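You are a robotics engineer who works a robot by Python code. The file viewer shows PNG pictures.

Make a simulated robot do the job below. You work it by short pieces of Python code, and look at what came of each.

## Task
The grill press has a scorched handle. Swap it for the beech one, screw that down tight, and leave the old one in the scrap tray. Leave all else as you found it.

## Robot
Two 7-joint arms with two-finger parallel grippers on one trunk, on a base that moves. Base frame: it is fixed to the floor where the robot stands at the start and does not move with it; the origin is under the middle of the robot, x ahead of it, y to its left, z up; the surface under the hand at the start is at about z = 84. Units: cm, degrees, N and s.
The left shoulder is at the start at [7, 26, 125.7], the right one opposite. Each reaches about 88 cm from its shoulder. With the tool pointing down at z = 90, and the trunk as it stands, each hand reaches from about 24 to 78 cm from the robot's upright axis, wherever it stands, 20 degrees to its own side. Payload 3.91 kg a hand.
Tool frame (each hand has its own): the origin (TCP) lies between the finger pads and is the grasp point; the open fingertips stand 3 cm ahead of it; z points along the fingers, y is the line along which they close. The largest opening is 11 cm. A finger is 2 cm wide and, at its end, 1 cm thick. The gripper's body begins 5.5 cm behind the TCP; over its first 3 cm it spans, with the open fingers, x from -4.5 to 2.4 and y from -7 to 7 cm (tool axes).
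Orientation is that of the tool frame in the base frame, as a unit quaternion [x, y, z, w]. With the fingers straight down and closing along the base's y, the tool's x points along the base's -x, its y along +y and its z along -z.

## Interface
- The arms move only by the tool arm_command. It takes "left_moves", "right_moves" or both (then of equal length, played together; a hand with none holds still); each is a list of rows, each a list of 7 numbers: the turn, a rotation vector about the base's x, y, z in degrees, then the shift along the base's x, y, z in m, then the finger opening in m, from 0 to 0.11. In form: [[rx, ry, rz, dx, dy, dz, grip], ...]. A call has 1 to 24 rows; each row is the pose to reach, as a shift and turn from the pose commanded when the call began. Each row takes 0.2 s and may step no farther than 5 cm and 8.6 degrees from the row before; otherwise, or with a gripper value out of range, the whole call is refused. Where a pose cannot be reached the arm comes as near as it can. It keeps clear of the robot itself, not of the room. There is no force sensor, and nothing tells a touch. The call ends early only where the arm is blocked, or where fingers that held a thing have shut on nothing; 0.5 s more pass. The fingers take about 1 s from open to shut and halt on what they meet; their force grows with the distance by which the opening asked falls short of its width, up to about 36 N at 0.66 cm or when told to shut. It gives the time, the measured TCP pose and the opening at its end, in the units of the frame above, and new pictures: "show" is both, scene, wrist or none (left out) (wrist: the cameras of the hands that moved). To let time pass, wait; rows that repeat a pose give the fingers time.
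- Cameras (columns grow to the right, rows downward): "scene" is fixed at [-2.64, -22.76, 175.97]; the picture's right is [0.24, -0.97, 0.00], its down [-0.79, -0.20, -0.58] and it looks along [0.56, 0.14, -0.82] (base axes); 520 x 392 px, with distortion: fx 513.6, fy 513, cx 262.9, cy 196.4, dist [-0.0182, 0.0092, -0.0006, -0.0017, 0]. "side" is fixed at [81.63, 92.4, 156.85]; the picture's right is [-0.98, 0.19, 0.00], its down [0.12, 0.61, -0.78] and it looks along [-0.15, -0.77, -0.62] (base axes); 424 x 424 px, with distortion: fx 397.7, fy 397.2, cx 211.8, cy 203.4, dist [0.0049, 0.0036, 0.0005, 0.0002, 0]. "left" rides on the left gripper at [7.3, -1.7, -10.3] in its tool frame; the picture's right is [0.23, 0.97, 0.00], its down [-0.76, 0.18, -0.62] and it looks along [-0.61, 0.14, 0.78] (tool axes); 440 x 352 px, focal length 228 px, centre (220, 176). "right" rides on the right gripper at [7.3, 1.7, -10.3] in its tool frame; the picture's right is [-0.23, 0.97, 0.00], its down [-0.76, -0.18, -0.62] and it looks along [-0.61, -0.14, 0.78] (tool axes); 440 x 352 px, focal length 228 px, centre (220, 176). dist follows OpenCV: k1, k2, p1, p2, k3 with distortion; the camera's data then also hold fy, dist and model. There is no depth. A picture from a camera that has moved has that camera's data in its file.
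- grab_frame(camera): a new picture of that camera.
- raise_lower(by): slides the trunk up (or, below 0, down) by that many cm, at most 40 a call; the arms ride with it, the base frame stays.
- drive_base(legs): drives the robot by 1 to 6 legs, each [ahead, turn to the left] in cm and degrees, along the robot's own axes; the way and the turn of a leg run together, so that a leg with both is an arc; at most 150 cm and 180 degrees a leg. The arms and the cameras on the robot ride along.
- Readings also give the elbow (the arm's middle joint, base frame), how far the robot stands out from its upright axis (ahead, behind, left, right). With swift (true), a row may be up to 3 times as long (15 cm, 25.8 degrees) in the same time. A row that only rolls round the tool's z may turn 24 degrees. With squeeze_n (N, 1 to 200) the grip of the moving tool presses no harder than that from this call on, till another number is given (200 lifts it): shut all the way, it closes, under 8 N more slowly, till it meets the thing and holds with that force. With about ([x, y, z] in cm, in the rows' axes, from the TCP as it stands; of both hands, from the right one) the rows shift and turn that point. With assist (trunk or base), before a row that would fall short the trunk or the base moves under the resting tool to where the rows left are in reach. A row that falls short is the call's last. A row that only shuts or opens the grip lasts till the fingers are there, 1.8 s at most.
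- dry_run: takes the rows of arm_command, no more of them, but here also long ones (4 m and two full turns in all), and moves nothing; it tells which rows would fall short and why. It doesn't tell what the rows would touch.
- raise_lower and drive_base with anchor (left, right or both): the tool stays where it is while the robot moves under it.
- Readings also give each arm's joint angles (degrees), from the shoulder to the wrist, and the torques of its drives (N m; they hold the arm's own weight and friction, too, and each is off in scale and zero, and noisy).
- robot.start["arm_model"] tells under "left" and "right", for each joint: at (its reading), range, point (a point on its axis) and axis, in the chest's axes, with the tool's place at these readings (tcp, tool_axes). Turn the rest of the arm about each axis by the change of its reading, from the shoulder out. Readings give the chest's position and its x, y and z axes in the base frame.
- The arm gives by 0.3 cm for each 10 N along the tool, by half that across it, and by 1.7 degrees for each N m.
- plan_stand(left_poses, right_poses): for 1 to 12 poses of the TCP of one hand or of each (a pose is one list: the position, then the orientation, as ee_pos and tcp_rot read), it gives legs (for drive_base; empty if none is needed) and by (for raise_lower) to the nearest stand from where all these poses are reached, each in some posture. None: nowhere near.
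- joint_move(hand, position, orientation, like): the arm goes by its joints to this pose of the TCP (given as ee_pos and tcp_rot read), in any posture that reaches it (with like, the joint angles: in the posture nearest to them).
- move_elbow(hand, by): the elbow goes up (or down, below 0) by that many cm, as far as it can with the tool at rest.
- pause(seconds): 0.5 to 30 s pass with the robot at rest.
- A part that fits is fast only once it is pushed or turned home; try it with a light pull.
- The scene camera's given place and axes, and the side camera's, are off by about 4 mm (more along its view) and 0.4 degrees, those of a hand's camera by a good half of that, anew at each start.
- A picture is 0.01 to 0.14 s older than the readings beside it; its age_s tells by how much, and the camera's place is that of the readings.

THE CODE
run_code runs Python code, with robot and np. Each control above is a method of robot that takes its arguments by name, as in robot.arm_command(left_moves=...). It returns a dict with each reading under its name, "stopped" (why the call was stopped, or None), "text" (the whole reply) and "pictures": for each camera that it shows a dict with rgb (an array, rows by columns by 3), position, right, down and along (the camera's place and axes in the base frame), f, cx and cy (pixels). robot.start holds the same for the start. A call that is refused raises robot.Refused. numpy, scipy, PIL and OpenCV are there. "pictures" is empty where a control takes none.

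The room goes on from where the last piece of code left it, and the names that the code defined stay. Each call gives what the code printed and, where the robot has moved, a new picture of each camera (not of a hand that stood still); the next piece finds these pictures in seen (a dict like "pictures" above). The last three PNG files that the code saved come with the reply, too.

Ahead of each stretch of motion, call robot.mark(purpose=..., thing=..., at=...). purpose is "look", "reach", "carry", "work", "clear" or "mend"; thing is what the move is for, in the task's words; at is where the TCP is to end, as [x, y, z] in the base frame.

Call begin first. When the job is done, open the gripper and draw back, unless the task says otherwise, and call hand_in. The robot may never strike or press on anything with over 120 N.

Request:
begin()

```text
The code runs in /workdir/runs/start0.
time: 0.0
left_ee_pos: [61.54, 14.89, 105.99]
left_tcp_rot: [0.0, 1.0, 0.0, 0.0]
left_grip_width: 11.0
left_joint angles: [103.8, 11.9, -104.8, 69.2, -83.6, 16.8, 146.4]
left_joint torques: [18.05, -0.07, 6.48, -0.34, 0.14, 0.53, -0.2]
left_elbow: [43.97, 31.05, 133.88]
right_ee_pos: [40.66, -20.65, 114.08]
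right_tcp_rot: [0.001, 1.0, -0.001, 0.001]
right_grip_width: 11.0
right_joint angles: [118.0, 33.6, -93.9, 130.5, -83.6, 25.1, -172.5]
right_joint torques: [16.78, -2.89, 6.57, -1.8, -0.06, 0.09, 0.02]
right_elbow: [36.44, -44.4, 141.14]
trunk travel left (down, up): [-76.7, 17.3]
robot x, y, heading: [-0.07, 0.14, 0.1]
stands out: [66.8, 28.4, 38.7, 50.9]
chest position: [0.09, -0.02, 125.69]
chest axes: [[1.0, 0.0, -0.0002], [0.0, 1.0, 0.0001], [0.0002, -0.0001, 1.0]]
at 0 s; pictures: scene, right, left, side
```

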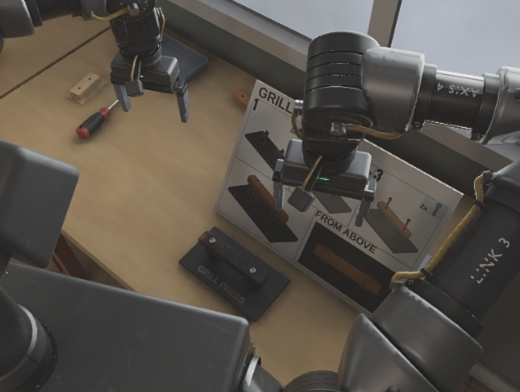

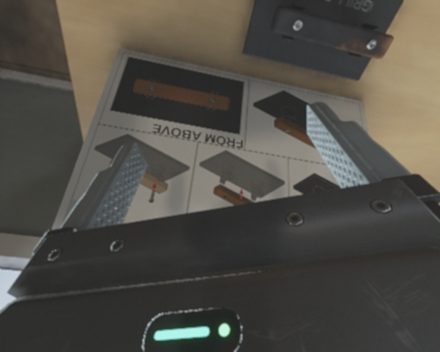

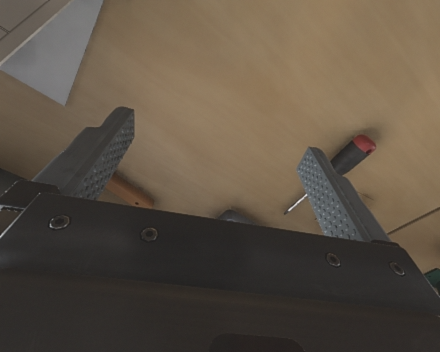

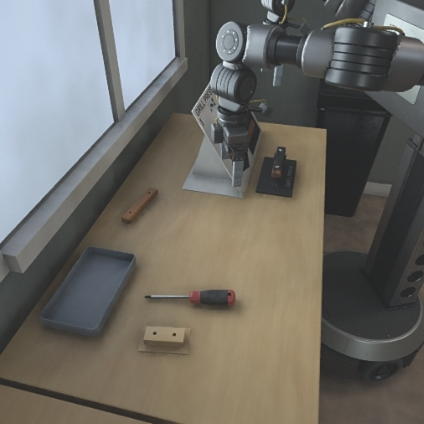

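```python
import cv2, json
from PIL import Image
print(robot.start.keys())
P=robot.start['pictures']
for k,v in P.items():
    print(k,{a:(b if a!='rgb' else b.shape) for a,b in v.items()})
print(robot.start['arm_model'])
def up(img,box=None,s=3,name='a.png'):
    if box: img=img[box[1]:box[3],box[0]:box[2]]
    im=cv2.resize(img,None,fx=s,fy=s,interpolation=cv2.INTER_CUBIC)
    Image.fromarray(im).save(name)
up(P['scene']['rgb'],(160,60,480,330),4,'a.png')
up(P['right']['rgb'][::-1,::-1],(0,100,440,352),3,'b.png')
up(P['side']['rgb'],(20,90,340,380),4,'c.png')
```

```text
dict_keys(['stopped', 'text', 'time', 'left_ee_pos', 'left_tcp_rot', 'left_grip_width', 'left_joint angles', 'left_joint torques', 'left_elbow', 'right_ee_pos', 'right_tcp_rot', 'right_grip_width', 'right_joint angles', 'right_joint torques', 'right_elbow', 'trunk travel left (down, up)', 'robot x, y, heading', 'stands out', 'chest position', 'chest axes', 'pictures', 'arm_model'])
scene {'position': array([ -2.64, -22.76, 175.97]), 'right': array([ 0.2422, -0.9702,  0.    ]), 'down': array([-0.7932, -0.198 , -0.5758]), 'along': array([ 0.5587,  0.1395, -0.8176]), 'f': 513.6, 'cx': 262.9, 'cy': 196.4, 'fy': 513.0, 'dist': array([-0.0182,  0.0092, -0.0006, -0.0017,  0.    ]), 'model': 'radial', 'age_s': 0.044, 'rgb': (392, 520, 3)}
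right {'position': array([ 33.39, -19.09, 124.29]), 'right': array([ 2.295e-01,  9.733e-01, -4.000e-04]), 'down': array([ 0.7597, -0.1788,  0.6252]), 'along': array([ 0.6085, -0.1438, -0.7805]), 'f': 227.6, 'cx': 220.0, 'cy': 176.0, 'age_s': 0.052, 'rgb': (352, 440, 3)}
left {'position': array([ 54.11,  13.21, 116.29]), 'right': array([-0.2275,  0.9738, -0.0014]), 'down': array([0.7615, 0.1789, 0.623 ]), 'along': array([ 0.6069,  0.1407, -0.7822]), 'f': 227.6, 'cx': 220.0, 'cy': 176.0, 'age_s': 0.022, 'rgb': (352, 440, 3)}
side {'position': array([ 81.63,  92.4 , 156.85]), 'right': array([-0.981 ,  0.1938,  0.    ]), 'down': array([ 0.1208,  0.6116, -0.7819]), 'along': array([-0.1515, -0.7671, -0.6234]), 'f': 397.7, 'cx': 211.8, 'cy': 203.4, 'fy': 397.2, 'dist': array([0.0049, 0.0036, 0.0005, 0.0002, 0.    ]), 'model': 'radial', 'age_s': 0.041, 'rgb': (424, 424, 3)}
{'left': {'at': [103.8, 11.94, -104.83, 69.17, -83.65, 16.81, 146.44], 'range': [[-66.0, 170.0], [-23.0, 147.0], [-147.0, 147.0], [2.0, 144.0], [-84.0, 84.0], [-115.0, 115.0], [-172.0, 172.0]], 'point': [[6.97, 18.79, 0.01], [6.97, 26.02, 0.01], [17.76, 28.37, 2.66], [43.72, 30.92, 8.22], [59.57, 13.75, 6.69], [61.44, 14.99, -0.73], [61.45, 14.98, -6.23]], 'axis': [[0.0, -1.0, 0.0001], [-0.2387, 0.0001, 0.9711], [-0.9501, -0.2069, -0.2335], [0.1793, 0.2504, -0.9514], [-0.7972, -0.5297, -0.2896], [-0.5531, 0.8331, -0.0013], [-0.0011, 0.0008, 1.0]], 'slides': [False, False, False, False, False, False, False], 'tcp': [61.47, 14.97, -19.73], 'tool_axes': [[-1.0, -0.0003, -0.0011], [-0.0003, 1.0, -0.0008], [0.0011, -0.0008, -1.0]]}, 'right': {'at': [117.96, 33.61, -93.88, 130.46, -83.65, 25.06, -172.46], 'range': [[-66.0, 170.0], [-23.0, 147.0], [-147.0, 147.0], [2.0, 144.0], [-84.0, 84.0], [-115.0, 115.0], [-172.0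, 172.0]], 'point': [[6.97, -18.77, 0.01], [6.97, -26.01, 0.01], [15.32, -32.29, 4.44], [36.42, -44.38, 15.41], [37.3, -21.0, 14.37], [40.58, -20.59, 7.35], [40.6, -20.6, 1.85]], 'axis': [[0.0, -1.0, 0.0001], [0.469, -0.0001, -0.8832], [0.7355, -0.5535, 0.3907], [-0.4348, 0.0565, 0.8987], [0.8968, 0.118, 0.4265], [-0.1296, 0.9916, -0.0019], [0.0035, -0.0015, -1.0]], 'slides': [False, False, False, False, False, False, False], 'tcp': [40.64, -20.62, -11.65], 'tool_axes': [[-1.0, 0.0017, -0.0035], [0.0017, 1.0, -0.0015], [0.0035, -0.0015, -1.0]]}}
at 0 s; pictures: a.png, b.png, c.png
```

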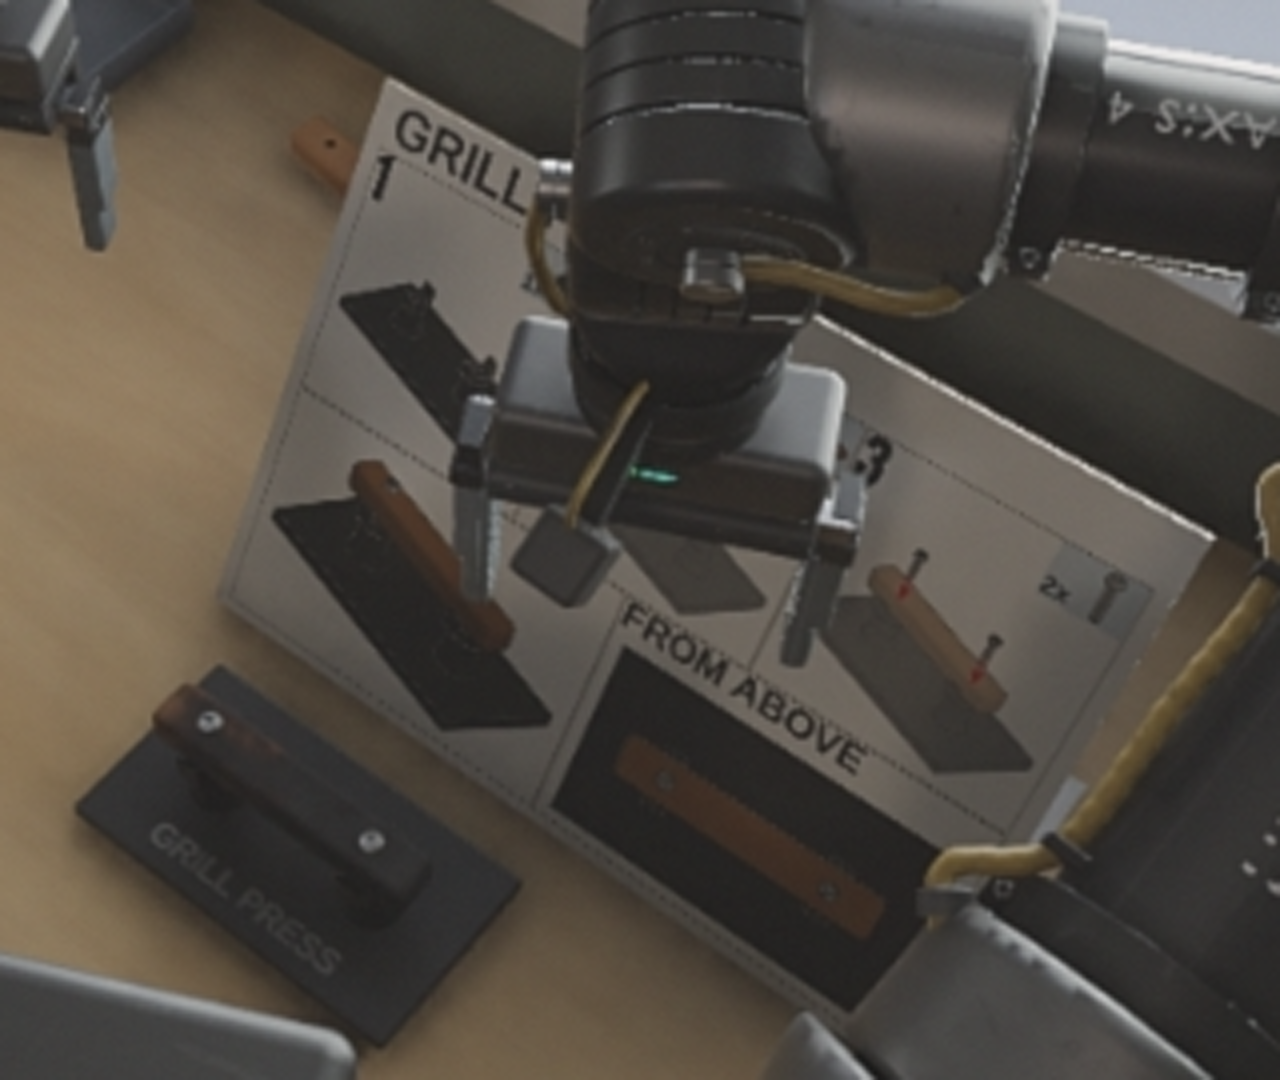

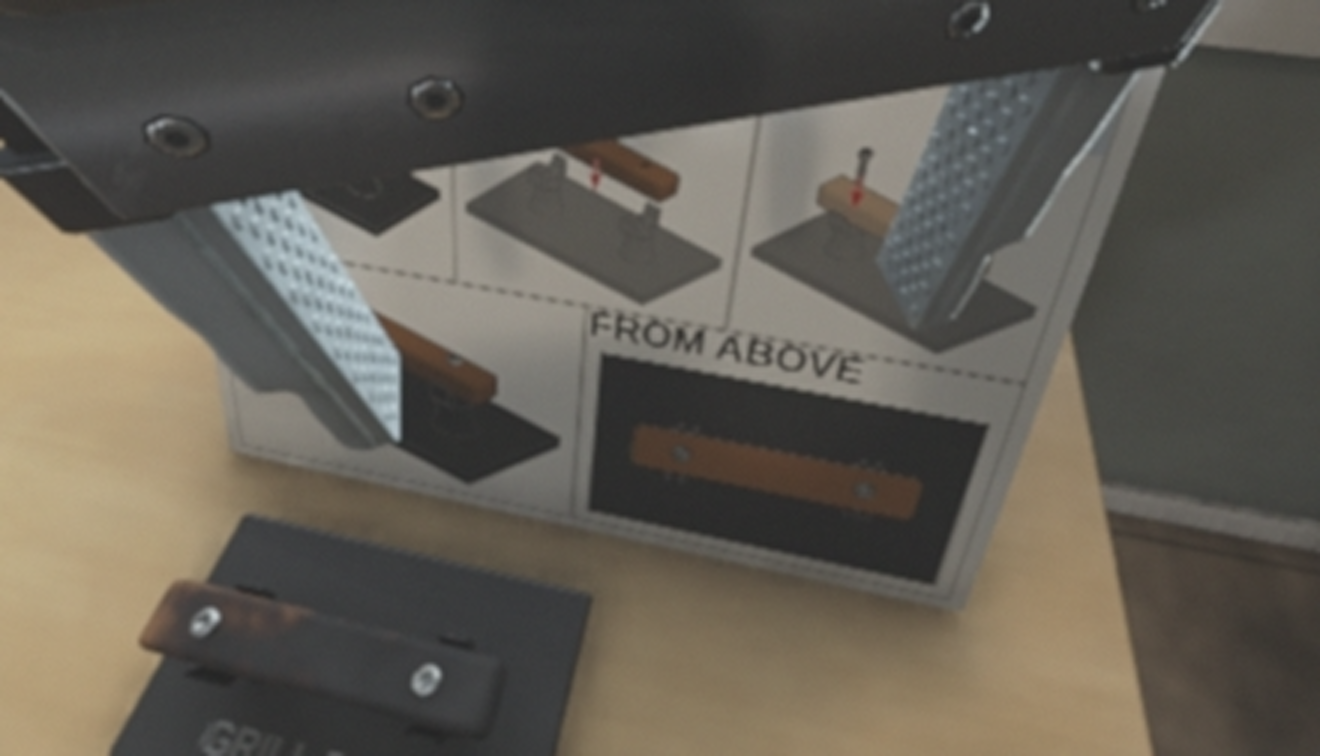

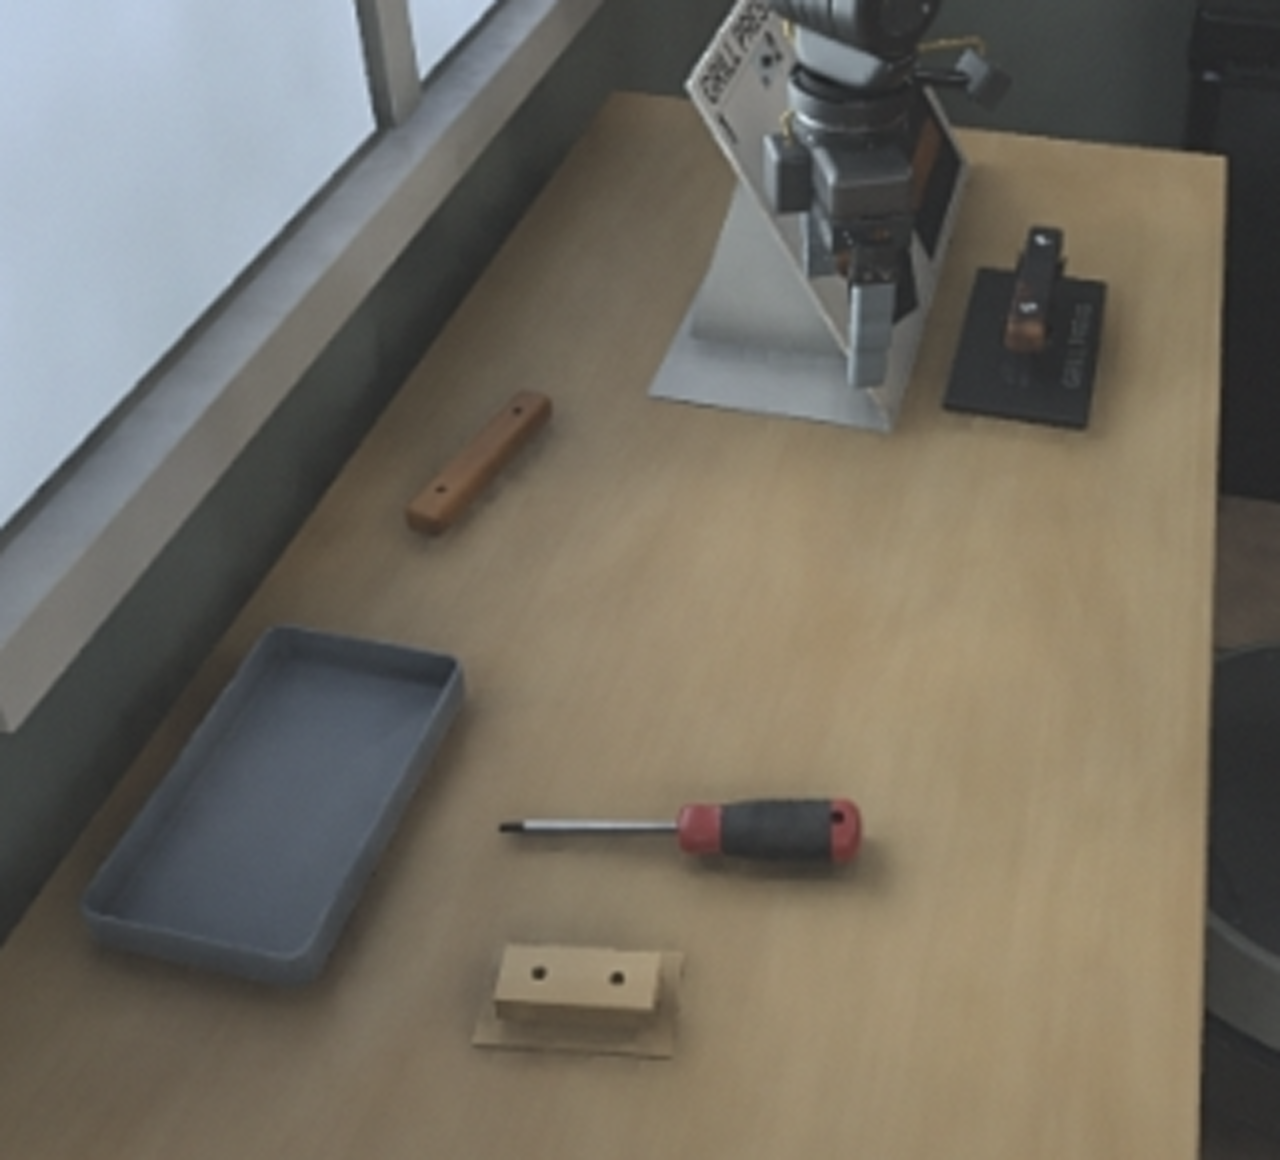

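```python
from scipy.spatial.transform import Rotation as Rot, Slerp
np.set_printoptions(precision=3,suppress=True,linewidth=150)
def ray(c,u,v):
    K=np.array([[c['f'],0,c['cx']],[0,c.get('fy',c['f']),c['cy']],[0,0,1]])
    d=np.array(c['dist']) if 'dist' in c else np.zeros(5)
    x,y=cv2.undistortPoints(np.array([[[u,v]]],float),K,d)[0,0]
    r=x*np.array(c['right'])+y*np.array(c['down'])+np.array(c['along'])
    return np.array(c['position'],float),r/np.linalg.norm(r)
def onz(c,u,v,z):
    o,r=ray(c,u,v); return o+r*(z-o[2])/r[2]
def proj(c,p):
    q=np.array(p,float)-c['position']
    q=np.array([q@c['right'],q@c['down'],q@c['along']])
    K=np.array([[c['f'],0,c['cx']],[0,c.get('fy',c['f']),c['cy']],[0,0,1]])
    d=np.array(c['dist']) if 'dist' in c else np.zeros(5)
    return cv2.projectPoints(q.reshape(1,3),np.zeros(3),np.zeros(3),K,d)[0][0,0]
def tri(*obs):
    A=np.zeros((3,3));b=np.zeros(3);rs=[]
    for c,u,v in obs:
        o,r=ray(c,u,v);M=np.eye(3)-np.outer(r,r);A+=M;b+=M@o;rs.append((o,M))
    p=np.linalg.solve(A,b)
    return p,[round(float(np.linalg.norm(M@(p-o))),2) for o,M in rs]
def zoom(img,box,s=8,name='a.png',gain=1.0,gamma=1.0,pts=(),step=10):
    x0,y0,x1,y1=box
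    im=img[y0:y1,x0:x1].astype(np.float32)/255
    im=np.clip((im**gamma)*gain,0,1)
    im=cv2.resize(im,None,fx=s,fy=s,interpolation=cv2.INTER_CUBIC)
    im=np.ascontiguousarray((np.clip(im,0,1)*255).astype(np.uint8))
    for x in range((x0+step-1)//step*step,x1,step):
        X=int((x-x0+.5)*s); cv2.line(im,(X,0),(X,8),(255,255,0),1); cv2.putText(im,str(x),(X-12,20),0,.4,(255,255,0),1)
    for y in range((y0+step-1)//step*step,y1,step):
        Y=int((y-y0+.5)*s); cv2.line(im,(0,Y),(8,Y),(255,255,0),1); cv2.putText(im,str(y),(10,Y+4),0,.4,(255,255,0),1)
    for p in pts:
        cv2.drawMarker(im,(int((p[0]-x0+.5)*s),int((p[1]-y0+.5)*s)),(0,255,0),cv2.MARKER_CROSS,9,1)
    if name: Image.fromarray(im).save(name)
    return im
S,D,R0,L0=P['scene'],P['side'],P['right'],P['left']
zoom(S['rgb'],(170,215,300,330),9,'a.png',gamma=.7)
zoom(R0['rgb'],(235,0,410,90),7,'b.png',gamma=.7)
zoom(D['rgb'],(245,135,310,205),14,'c.png',gamma=.7)
```

```text
at 0 s; pictures: a.png, b.png, c.png
```

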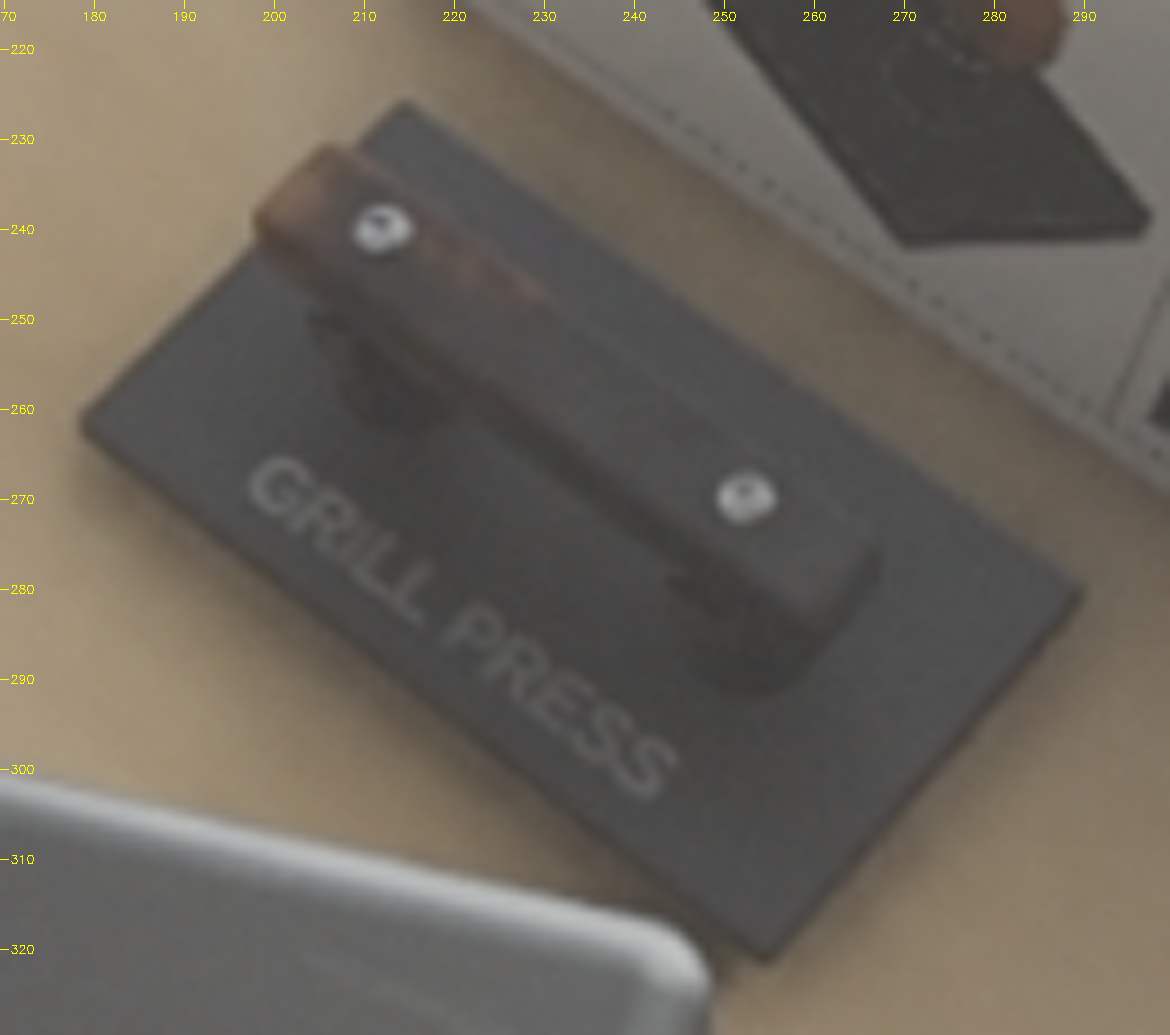

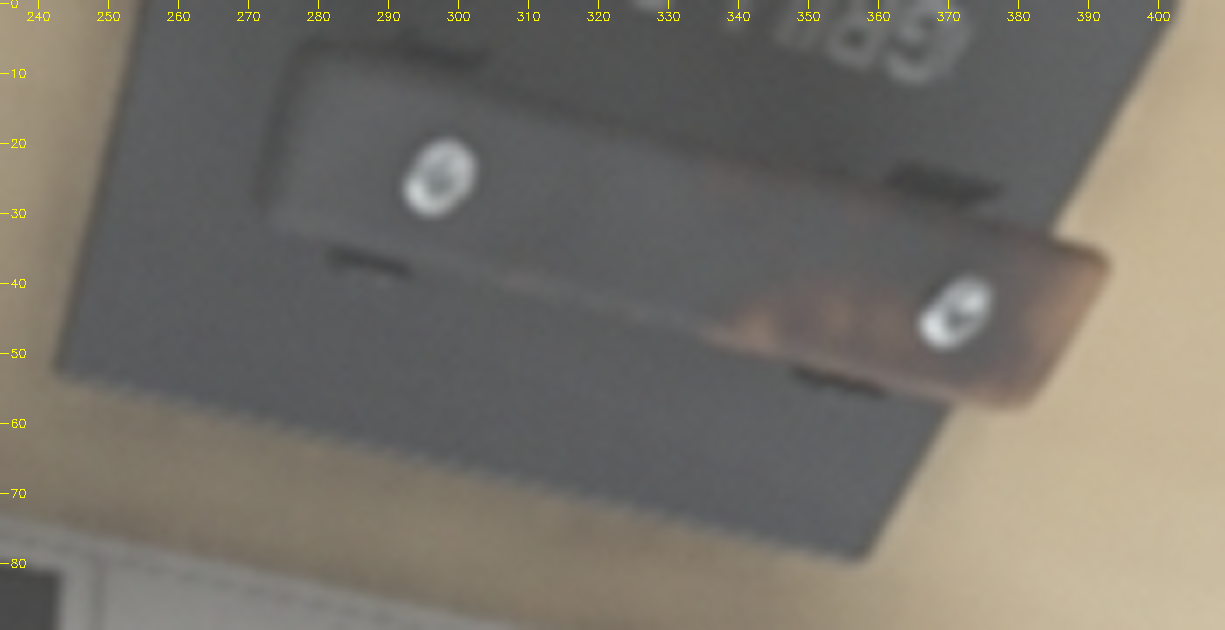

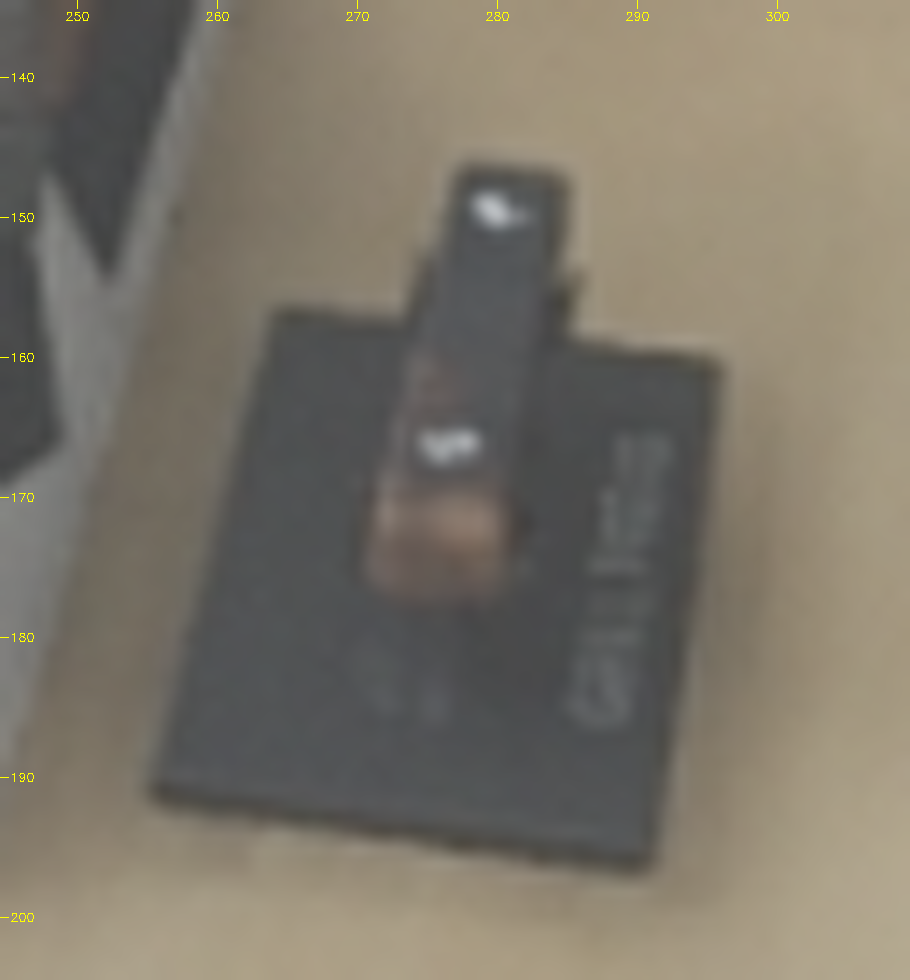

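```python
print('A',tri((S,212,239.8),(R0,371,44),(D,276.4,166)))
print('B',tri((S,252.4,269.7),(R0,297.3,24.8),(D,280.2,149.5)))
print('c1',tri((S,214.3,225.3),(R0,358,80.3),(D,255,190.3)))
print('c2',tri((S,290,280),(R0,242.3,53),(D,264,156.3)))
print('c3',tri((S,178.3,260.7),(D,291.2,195.3)))
print('c4',tri((S,254.7,321),(D,296,160)))
zoom(S['rgb'],(55,55,150,150),11,'a.png',gamma=.8)
zoom(D['rgb'],(125,275,250,365),10,'b.png',gamma=.8)
zoom(L0['rgb'],(270,120,390,230),9,'c.png',gamma=.7)
```

```text
A (array([42.97 , -1.635, 91.469]), [0.22, 0.38, 0.44])
B (array([ 38.733, -10.655,  91.434]), [0.2, 0.35, 0.4])
c1 (array([49.866,  0.599, 85.033]), [0.18, 0.34, 0.36])
c2 (array([ 41.469, -17.384,  85.103]), [0.2, 0.35, 0.42])
c3 (array([40.274,  5.156, 85.215]), [0.16, 0.16])
c4 (array([ 31.905, -12.808,  85.283]), [0.3, 0.3])
at 0 s; pictures: a.png, b.png, c.png
```

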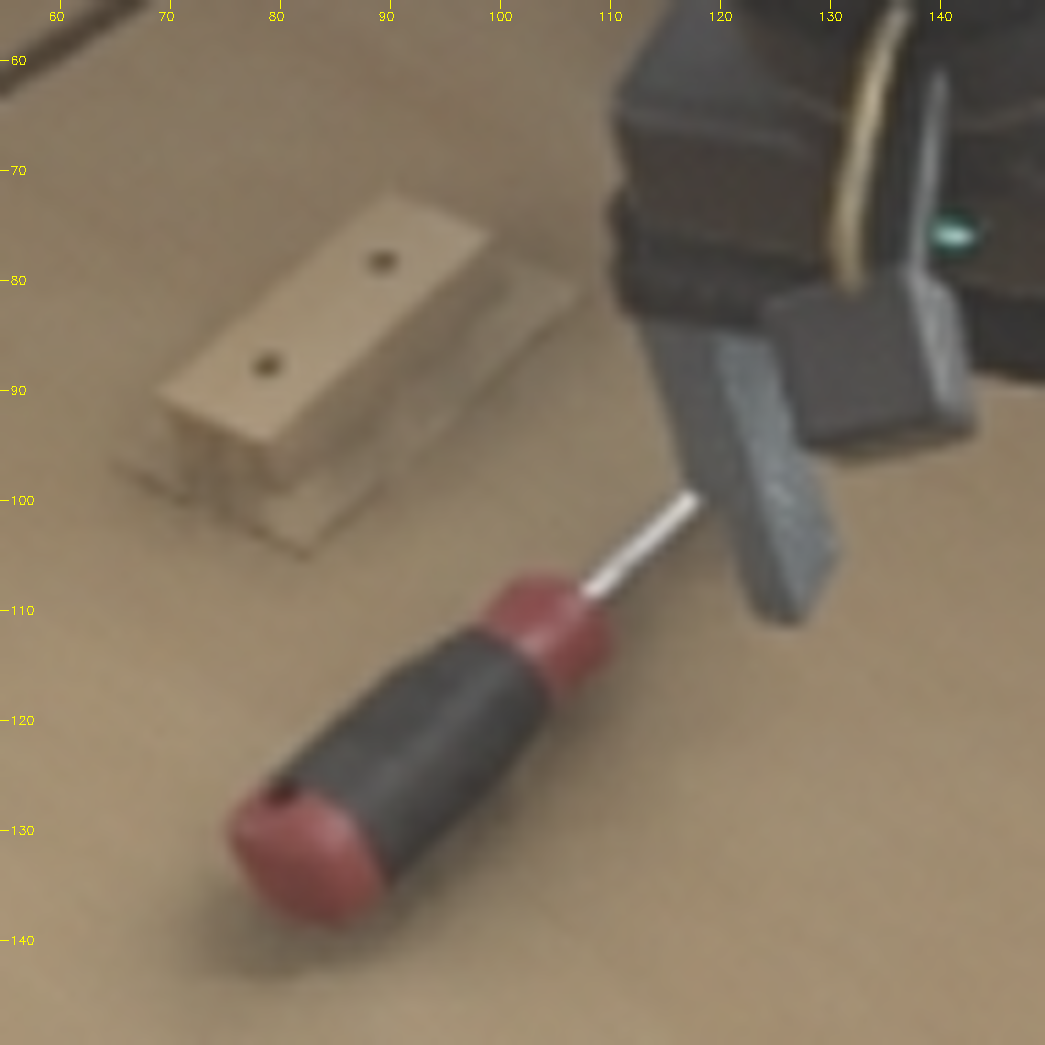

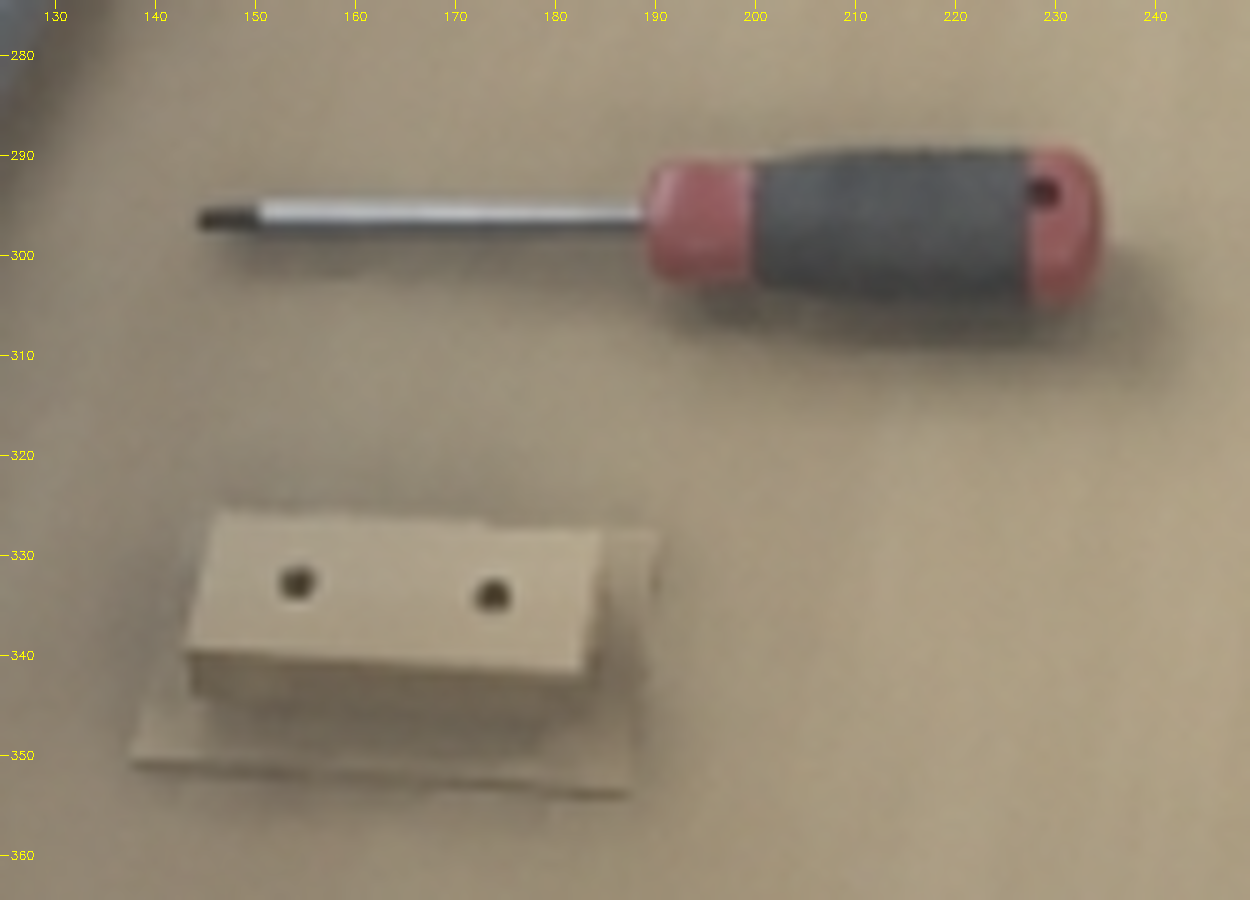

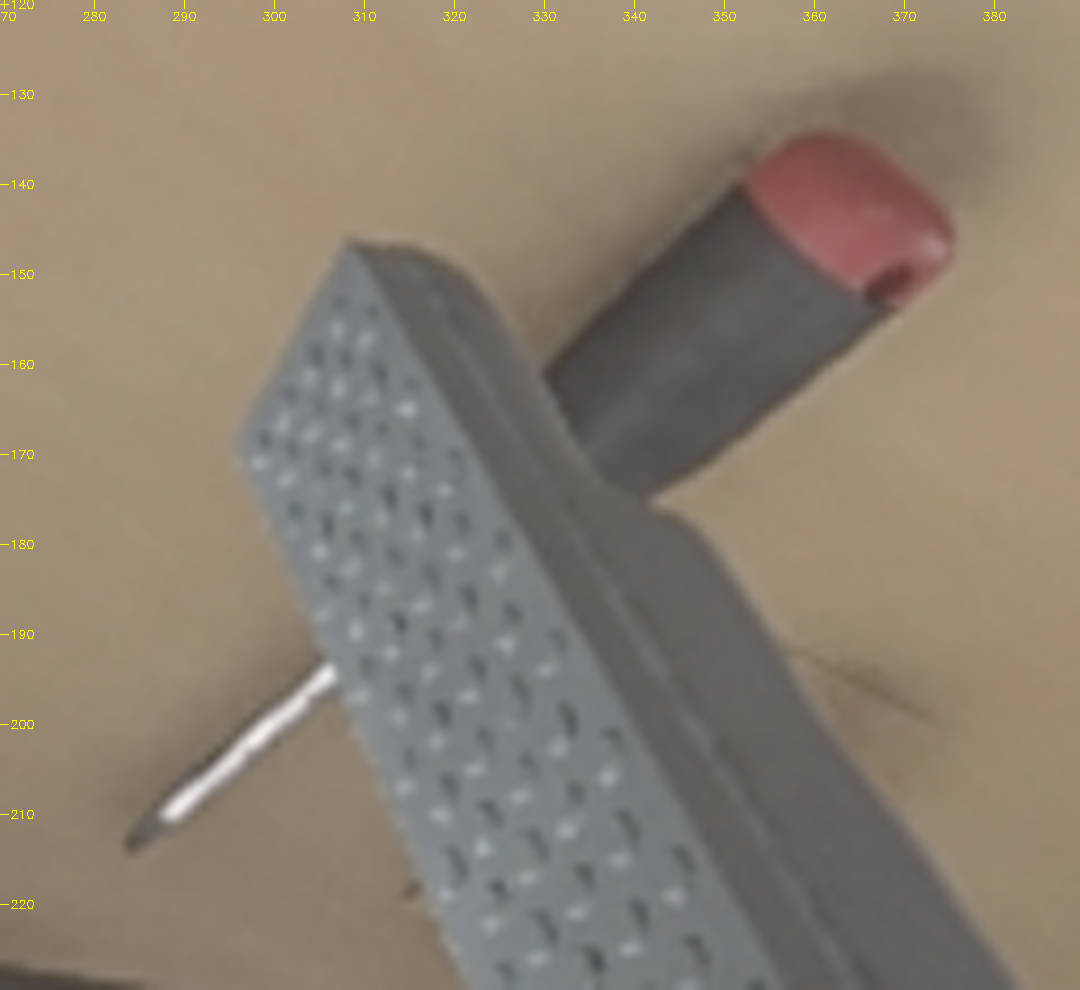

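```python
print('hole1',tri((S,89.3,78.3),(D,154.2,332.7)))
print('hole2',tri((S,78.8,87.7),(D,173.8,334)))
print('blk',tri((S,90.3,72),(D,143,339.5)),tri((S,99.5,76),(D,146.3,325.5)),tri((S,78.8,94.7),(D,184.6,327.5)),tri((S,68.7,90.2),(D,182.7,341.8)))
print('blkfoot',tri((S,82.5,105),(D,190.3,327.6)),tri((S,65,96.5),(D,187.3,353.7)))
print('tip',tri((L0,283.6,214),(D,144.2,296.5)))
print('tipblack',tri((L0,287.8,210.3),(D,150.3,296.2)))
print('hanghole',tri((L0,368.3,151),(D,228.8,293.6),(S,80,126.5)))
print('neck',tri((D,189,296.3),(S,107,109.5)))
print('butt',tri((L0,369.5,138.5),(D,234.8,297),(S,80.5,134.5)))
zoom(D['rgb'],(30,175,180,345),6,'a.png',gamma=.8)
zoom(S['rgb'],(150,20,300,130),7,'b.png',gamma=.8)
zoom(L0['rgb'],(90,150,270,240),6,'c.png',gamma=.7)
```

```text
hole1 (array([83.936, 44.483, 86.198]), [0.11, 0.11])
hole2 (array([80.089, 45.549, 86.204]), [0.11, 0.11])
blk (array([86.314, 45.421, 86.006]), [0.05, 0.05]) (array([85.42 , 42.389, 86.105]), [0.08, 0.08]) (array([77.76 , 44.449, 86.195]), [0.08, 0.08]) (array([78.6  , 47.614, 86.211]), [0.07, 0.07])
blkfoot (array([76.439, 43.393, 84.206]), [0.13, 0.13]) (array([78.028, 49.083, 84.195]), [0.01, 0.01])
tip (array([85.425, 33.772, 84.736]), [0.12, 0.12])
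tipblack (array([84.069, 34.065, 84.876]), [0.12, 0.12])
hanghole (array([67.019, 38.71 , 87.372]), [0.23, 0.23, 0.07])
neck (array([75.568, 36.104, 85.265]), [0.14, 0.14])
butt (array([65.702, 38.646, 85.936]), [0.34, 0.14, 0.25])
at 0 s; pictures: a.png, b.png, c.png
```

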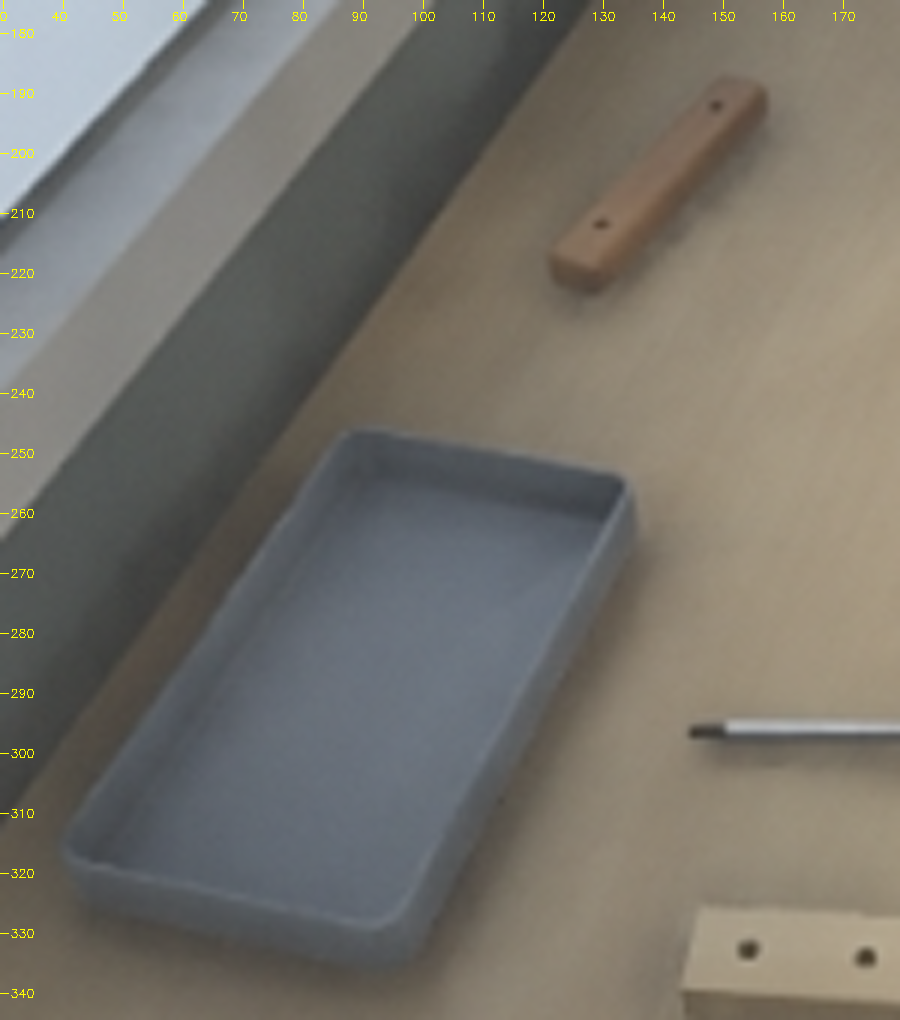

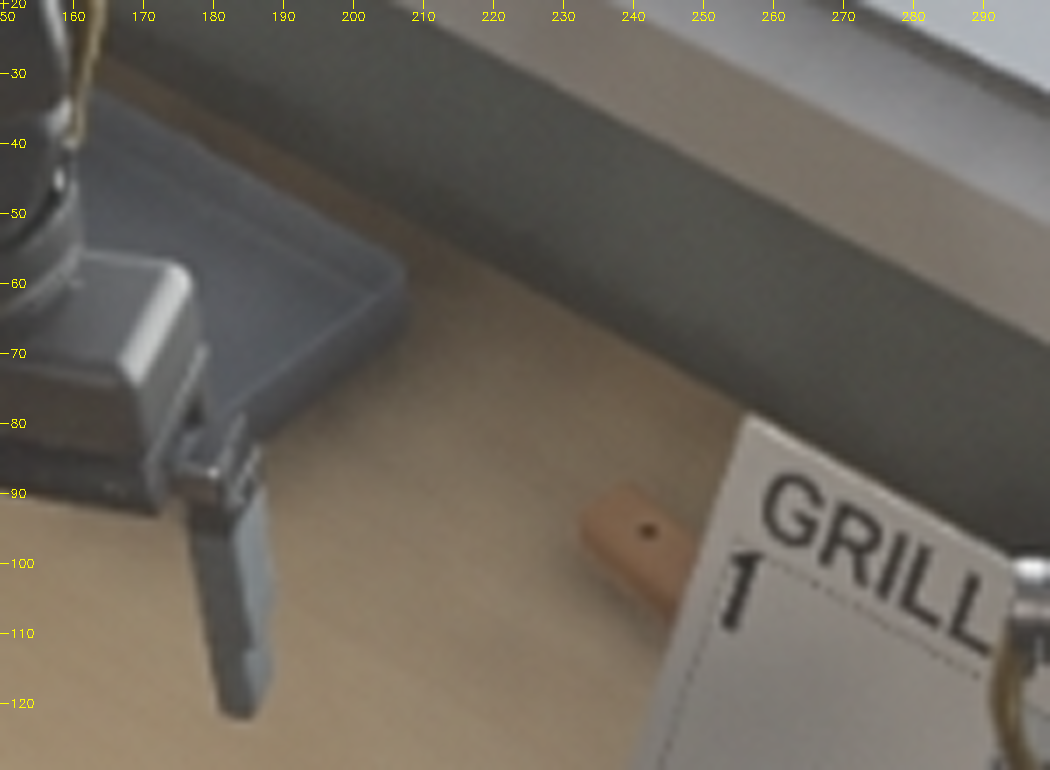

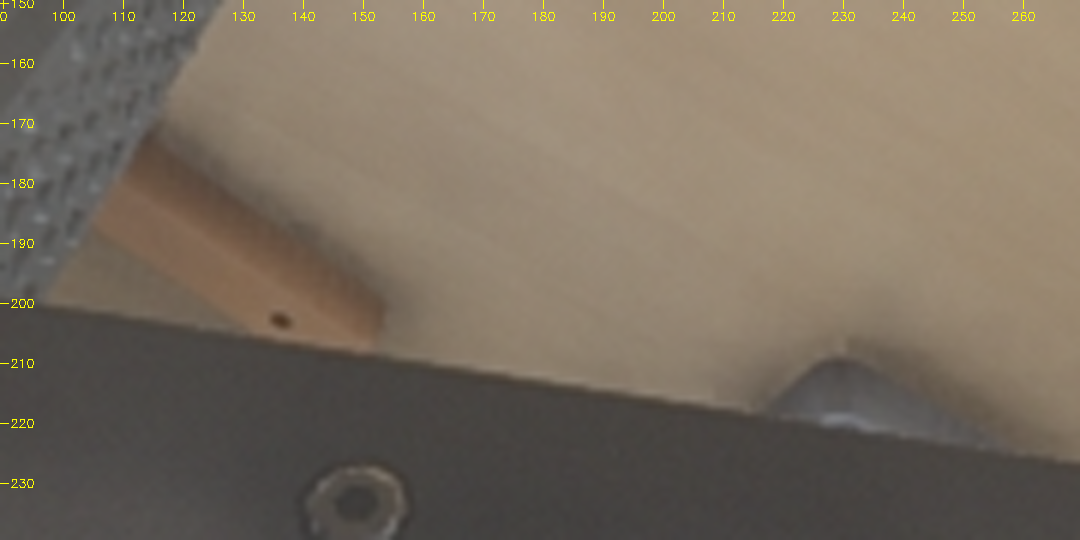

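```python
print('bh1',tri((S,242,95.4),(D,129.6,211.8),(L0,136.2,202.8)))
print('bh2',onz(D,148.8,192,85.8),onz(D,129.6,211.8,85.8))
for uv in [(87,245),(136,253.5),(96,330),(38,317)]: print('tray',onz(D,*uv,87))
print('tray corner',tri((D,88,246),(S,207.5,58.5)))
for uv in [(326.5,129),(320,424),(173,113),(0,355),(0,380),(160,422)]: print('table',onz(D,*uv,84))
for uv in [(62,233),(128,290)]: print('tableS',onz(S,*uv,84))
print('sign TL',tri((S,256.5,78.5),(D,191.5,111)))
print('sign BL',tri((S,215,210),(D,242.5,197)), 'BR',onz(D,262,130,84.5), onz(R0,119,49,84.5))
print('sign TR',onz(S,464,195,108))
print('sign foot',onz(D,182.5,188.7,84))
print('sill',tri((D,21,272),(D,21,272.1),(S,207,20)))
zoom(D['rgb'],(170,0,424,424),3,'a.png',gamma=.7,step=20)
zoom(S['rgb'],(0,0,520,392),2.4,'b.png',gamma=.7,step=40)
```

```text
bh1 (array([87.4  ,  4.899, 86.185]), [0.18, 0.21, 0.11])
bh2 [81.681 -4.    85.8  ] [87.602  4.216 85.8  ]
tray [98.353 16.736 87.   ]
tray [86.531 22.071 87.   ]
tray [95.426 42.042 87.   ]
tray [107.292  36.529  87.   ]
tray corner (array([97.956, 17.199, 86.847]), [0.21, 0.21])
table [ 11.851 -33.723  84.   ]
table [57.444 66.464 84.   ]
table [ 68.009 -58.919  84.   ]
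table [114.499  41.971  84.   ]
table [113.392  47.389  84.   ]
table [84.56  60.797 84.   ]
tableS [40.962 31.333 84.   ]
tableS [32.255 12.945 84.   ]
sign TL (array([ 67.991,  -3.954, 110.506]), [0.09, 0.09])
sign BL (array([54.27 ,  1.93 , 84.209]), [0.16, 0.16]) BR [ 36.667 -36.868  84.5  ] [ 36.306 -35.861  84.5  ]
sign TR [ 52.003 -42.884 108.   ]
sign foot [71.373 -6.131 84.   ]
sill (array([113.161,  22.419,  86.644]), [0.11, 0.13, 0.24])
at 0 s; pictures: a.png, b.png
```

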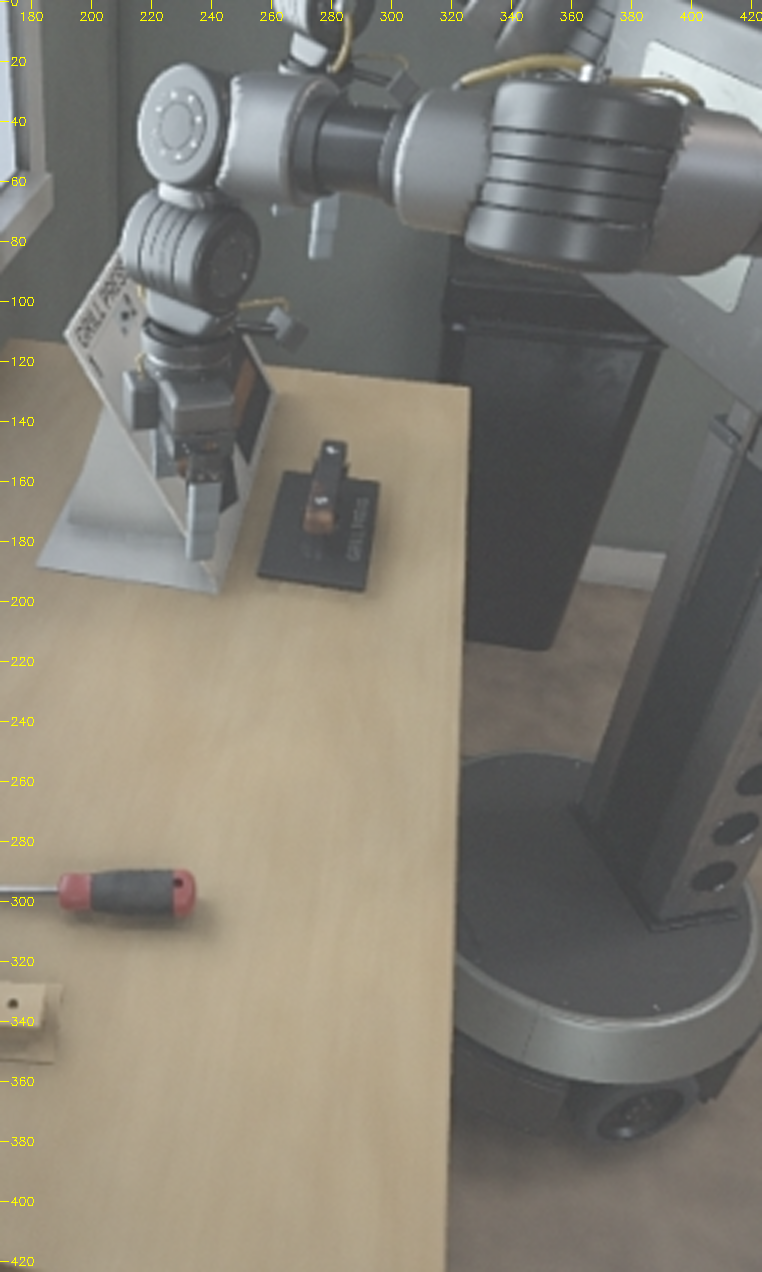

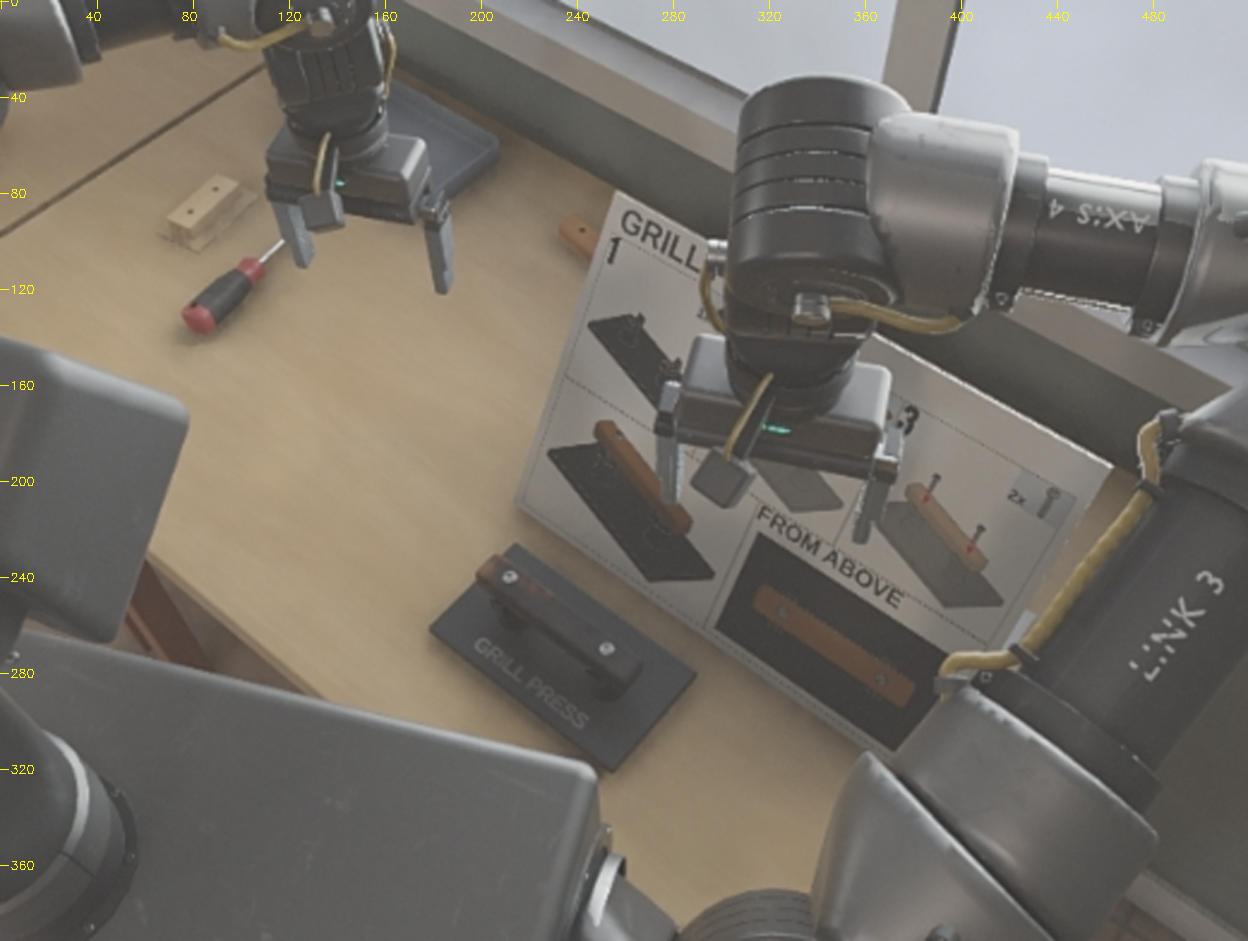

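```python
TH=np.radians(-24.6); Nn=np.array([np.cos(TH),np.sin(TH),0]); Tt=np.array([-np.sin(TH),np.cos(TH),0]); Z=np.array([0,0,1.])
def nt(p): return np.array([p@Nn,p@Tt,p[2]])
def W(n,t,z): return n*Nn+t*Tt+z*Z
pts=[]
for z,r in [(30,26)]:
    pts+=[proj(D,[r*np.cos(a),r*np.sin(a),z]) for a in np.linspace(0,6.28,36)]
zoom(D['rgb'],(300,100,424,400),4,'a.png',gamma=.6,pts=pts,step=20)
for z in (25,30,35):
    print(z,[onz(D,*uv,z) for uv in [(362,270),(387,309),(415,305)]],[onz(D,*uv,z) for uv in [(345,251),(385,339),(423,300),(321,310)]])
zoom(D['rgb'],(0,40,200,300),4,'b.png',gamma=.8,step=20)
zoom(S['rgb'],(150,0,330,100),6,'c.png',gamma=.8,step=20)
print(robot.plan_stand(left_poses=[[97,29,88,*Rot.from_matrix(np.c_[-Tt,-Nn,-Z]).as_quat()],[84.5,0.5,88,*Rot.from_matrix(np.c_[-Tt,-Nn,-Z]).as_quat()],[39,-10,95,0,1,0,0]]))
```

```text
25 [array([ -5.995, -11.021,  25.   ]), array([-5.774,  9.918, 25.   ]), array([-17.827,  10.294,  25.   ])] [array([ -3.934, -23.286,  25.   ]), array([ 2.106, 22.043, 25.   ]), array([-22.462,   8.68 ,  25.   ]), array([20.189,  5.33 , 25.   ])]
30 [array([-2.673, -7.099, 30.   ]), array([-2.46 , 13.046, 30.   ]), array([-14.055,  13.408,  30.   ])] [array([ -0.69 , -18.899,  30.   ]), array([ 5.122, 24.712, 30.   ]), array([-18.514,  11.855,  30.   ]), array([22.519,  8.632, 30.   ])]
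35 [array([ 0.65 , -3.177, 35.   ]), array([ 0.855, 16.174, 35.   ]), array([-10.284,  16.521,  35.   ])] [array([  2.555, -14.512,  35.   ]), array([ 8.137, 27.38 , 35.   ]), array([-14.567,  15.03 ,  35.   ]), array([24.849, 11.934, 35.   ])]
{'stopped': None, 'text': 'legs: [[0.0, 18.4], [23.72, 0.0], [0.0, -48.4]]\nby: -10.0', 'legs': [[0.0, 18.4], [23.72, 0.0], [0.0, -48.4]], 'by': -10.0, 'pictures': {}}
at 0 s; pictures: scene, side, a.png, b.png, c.png
```

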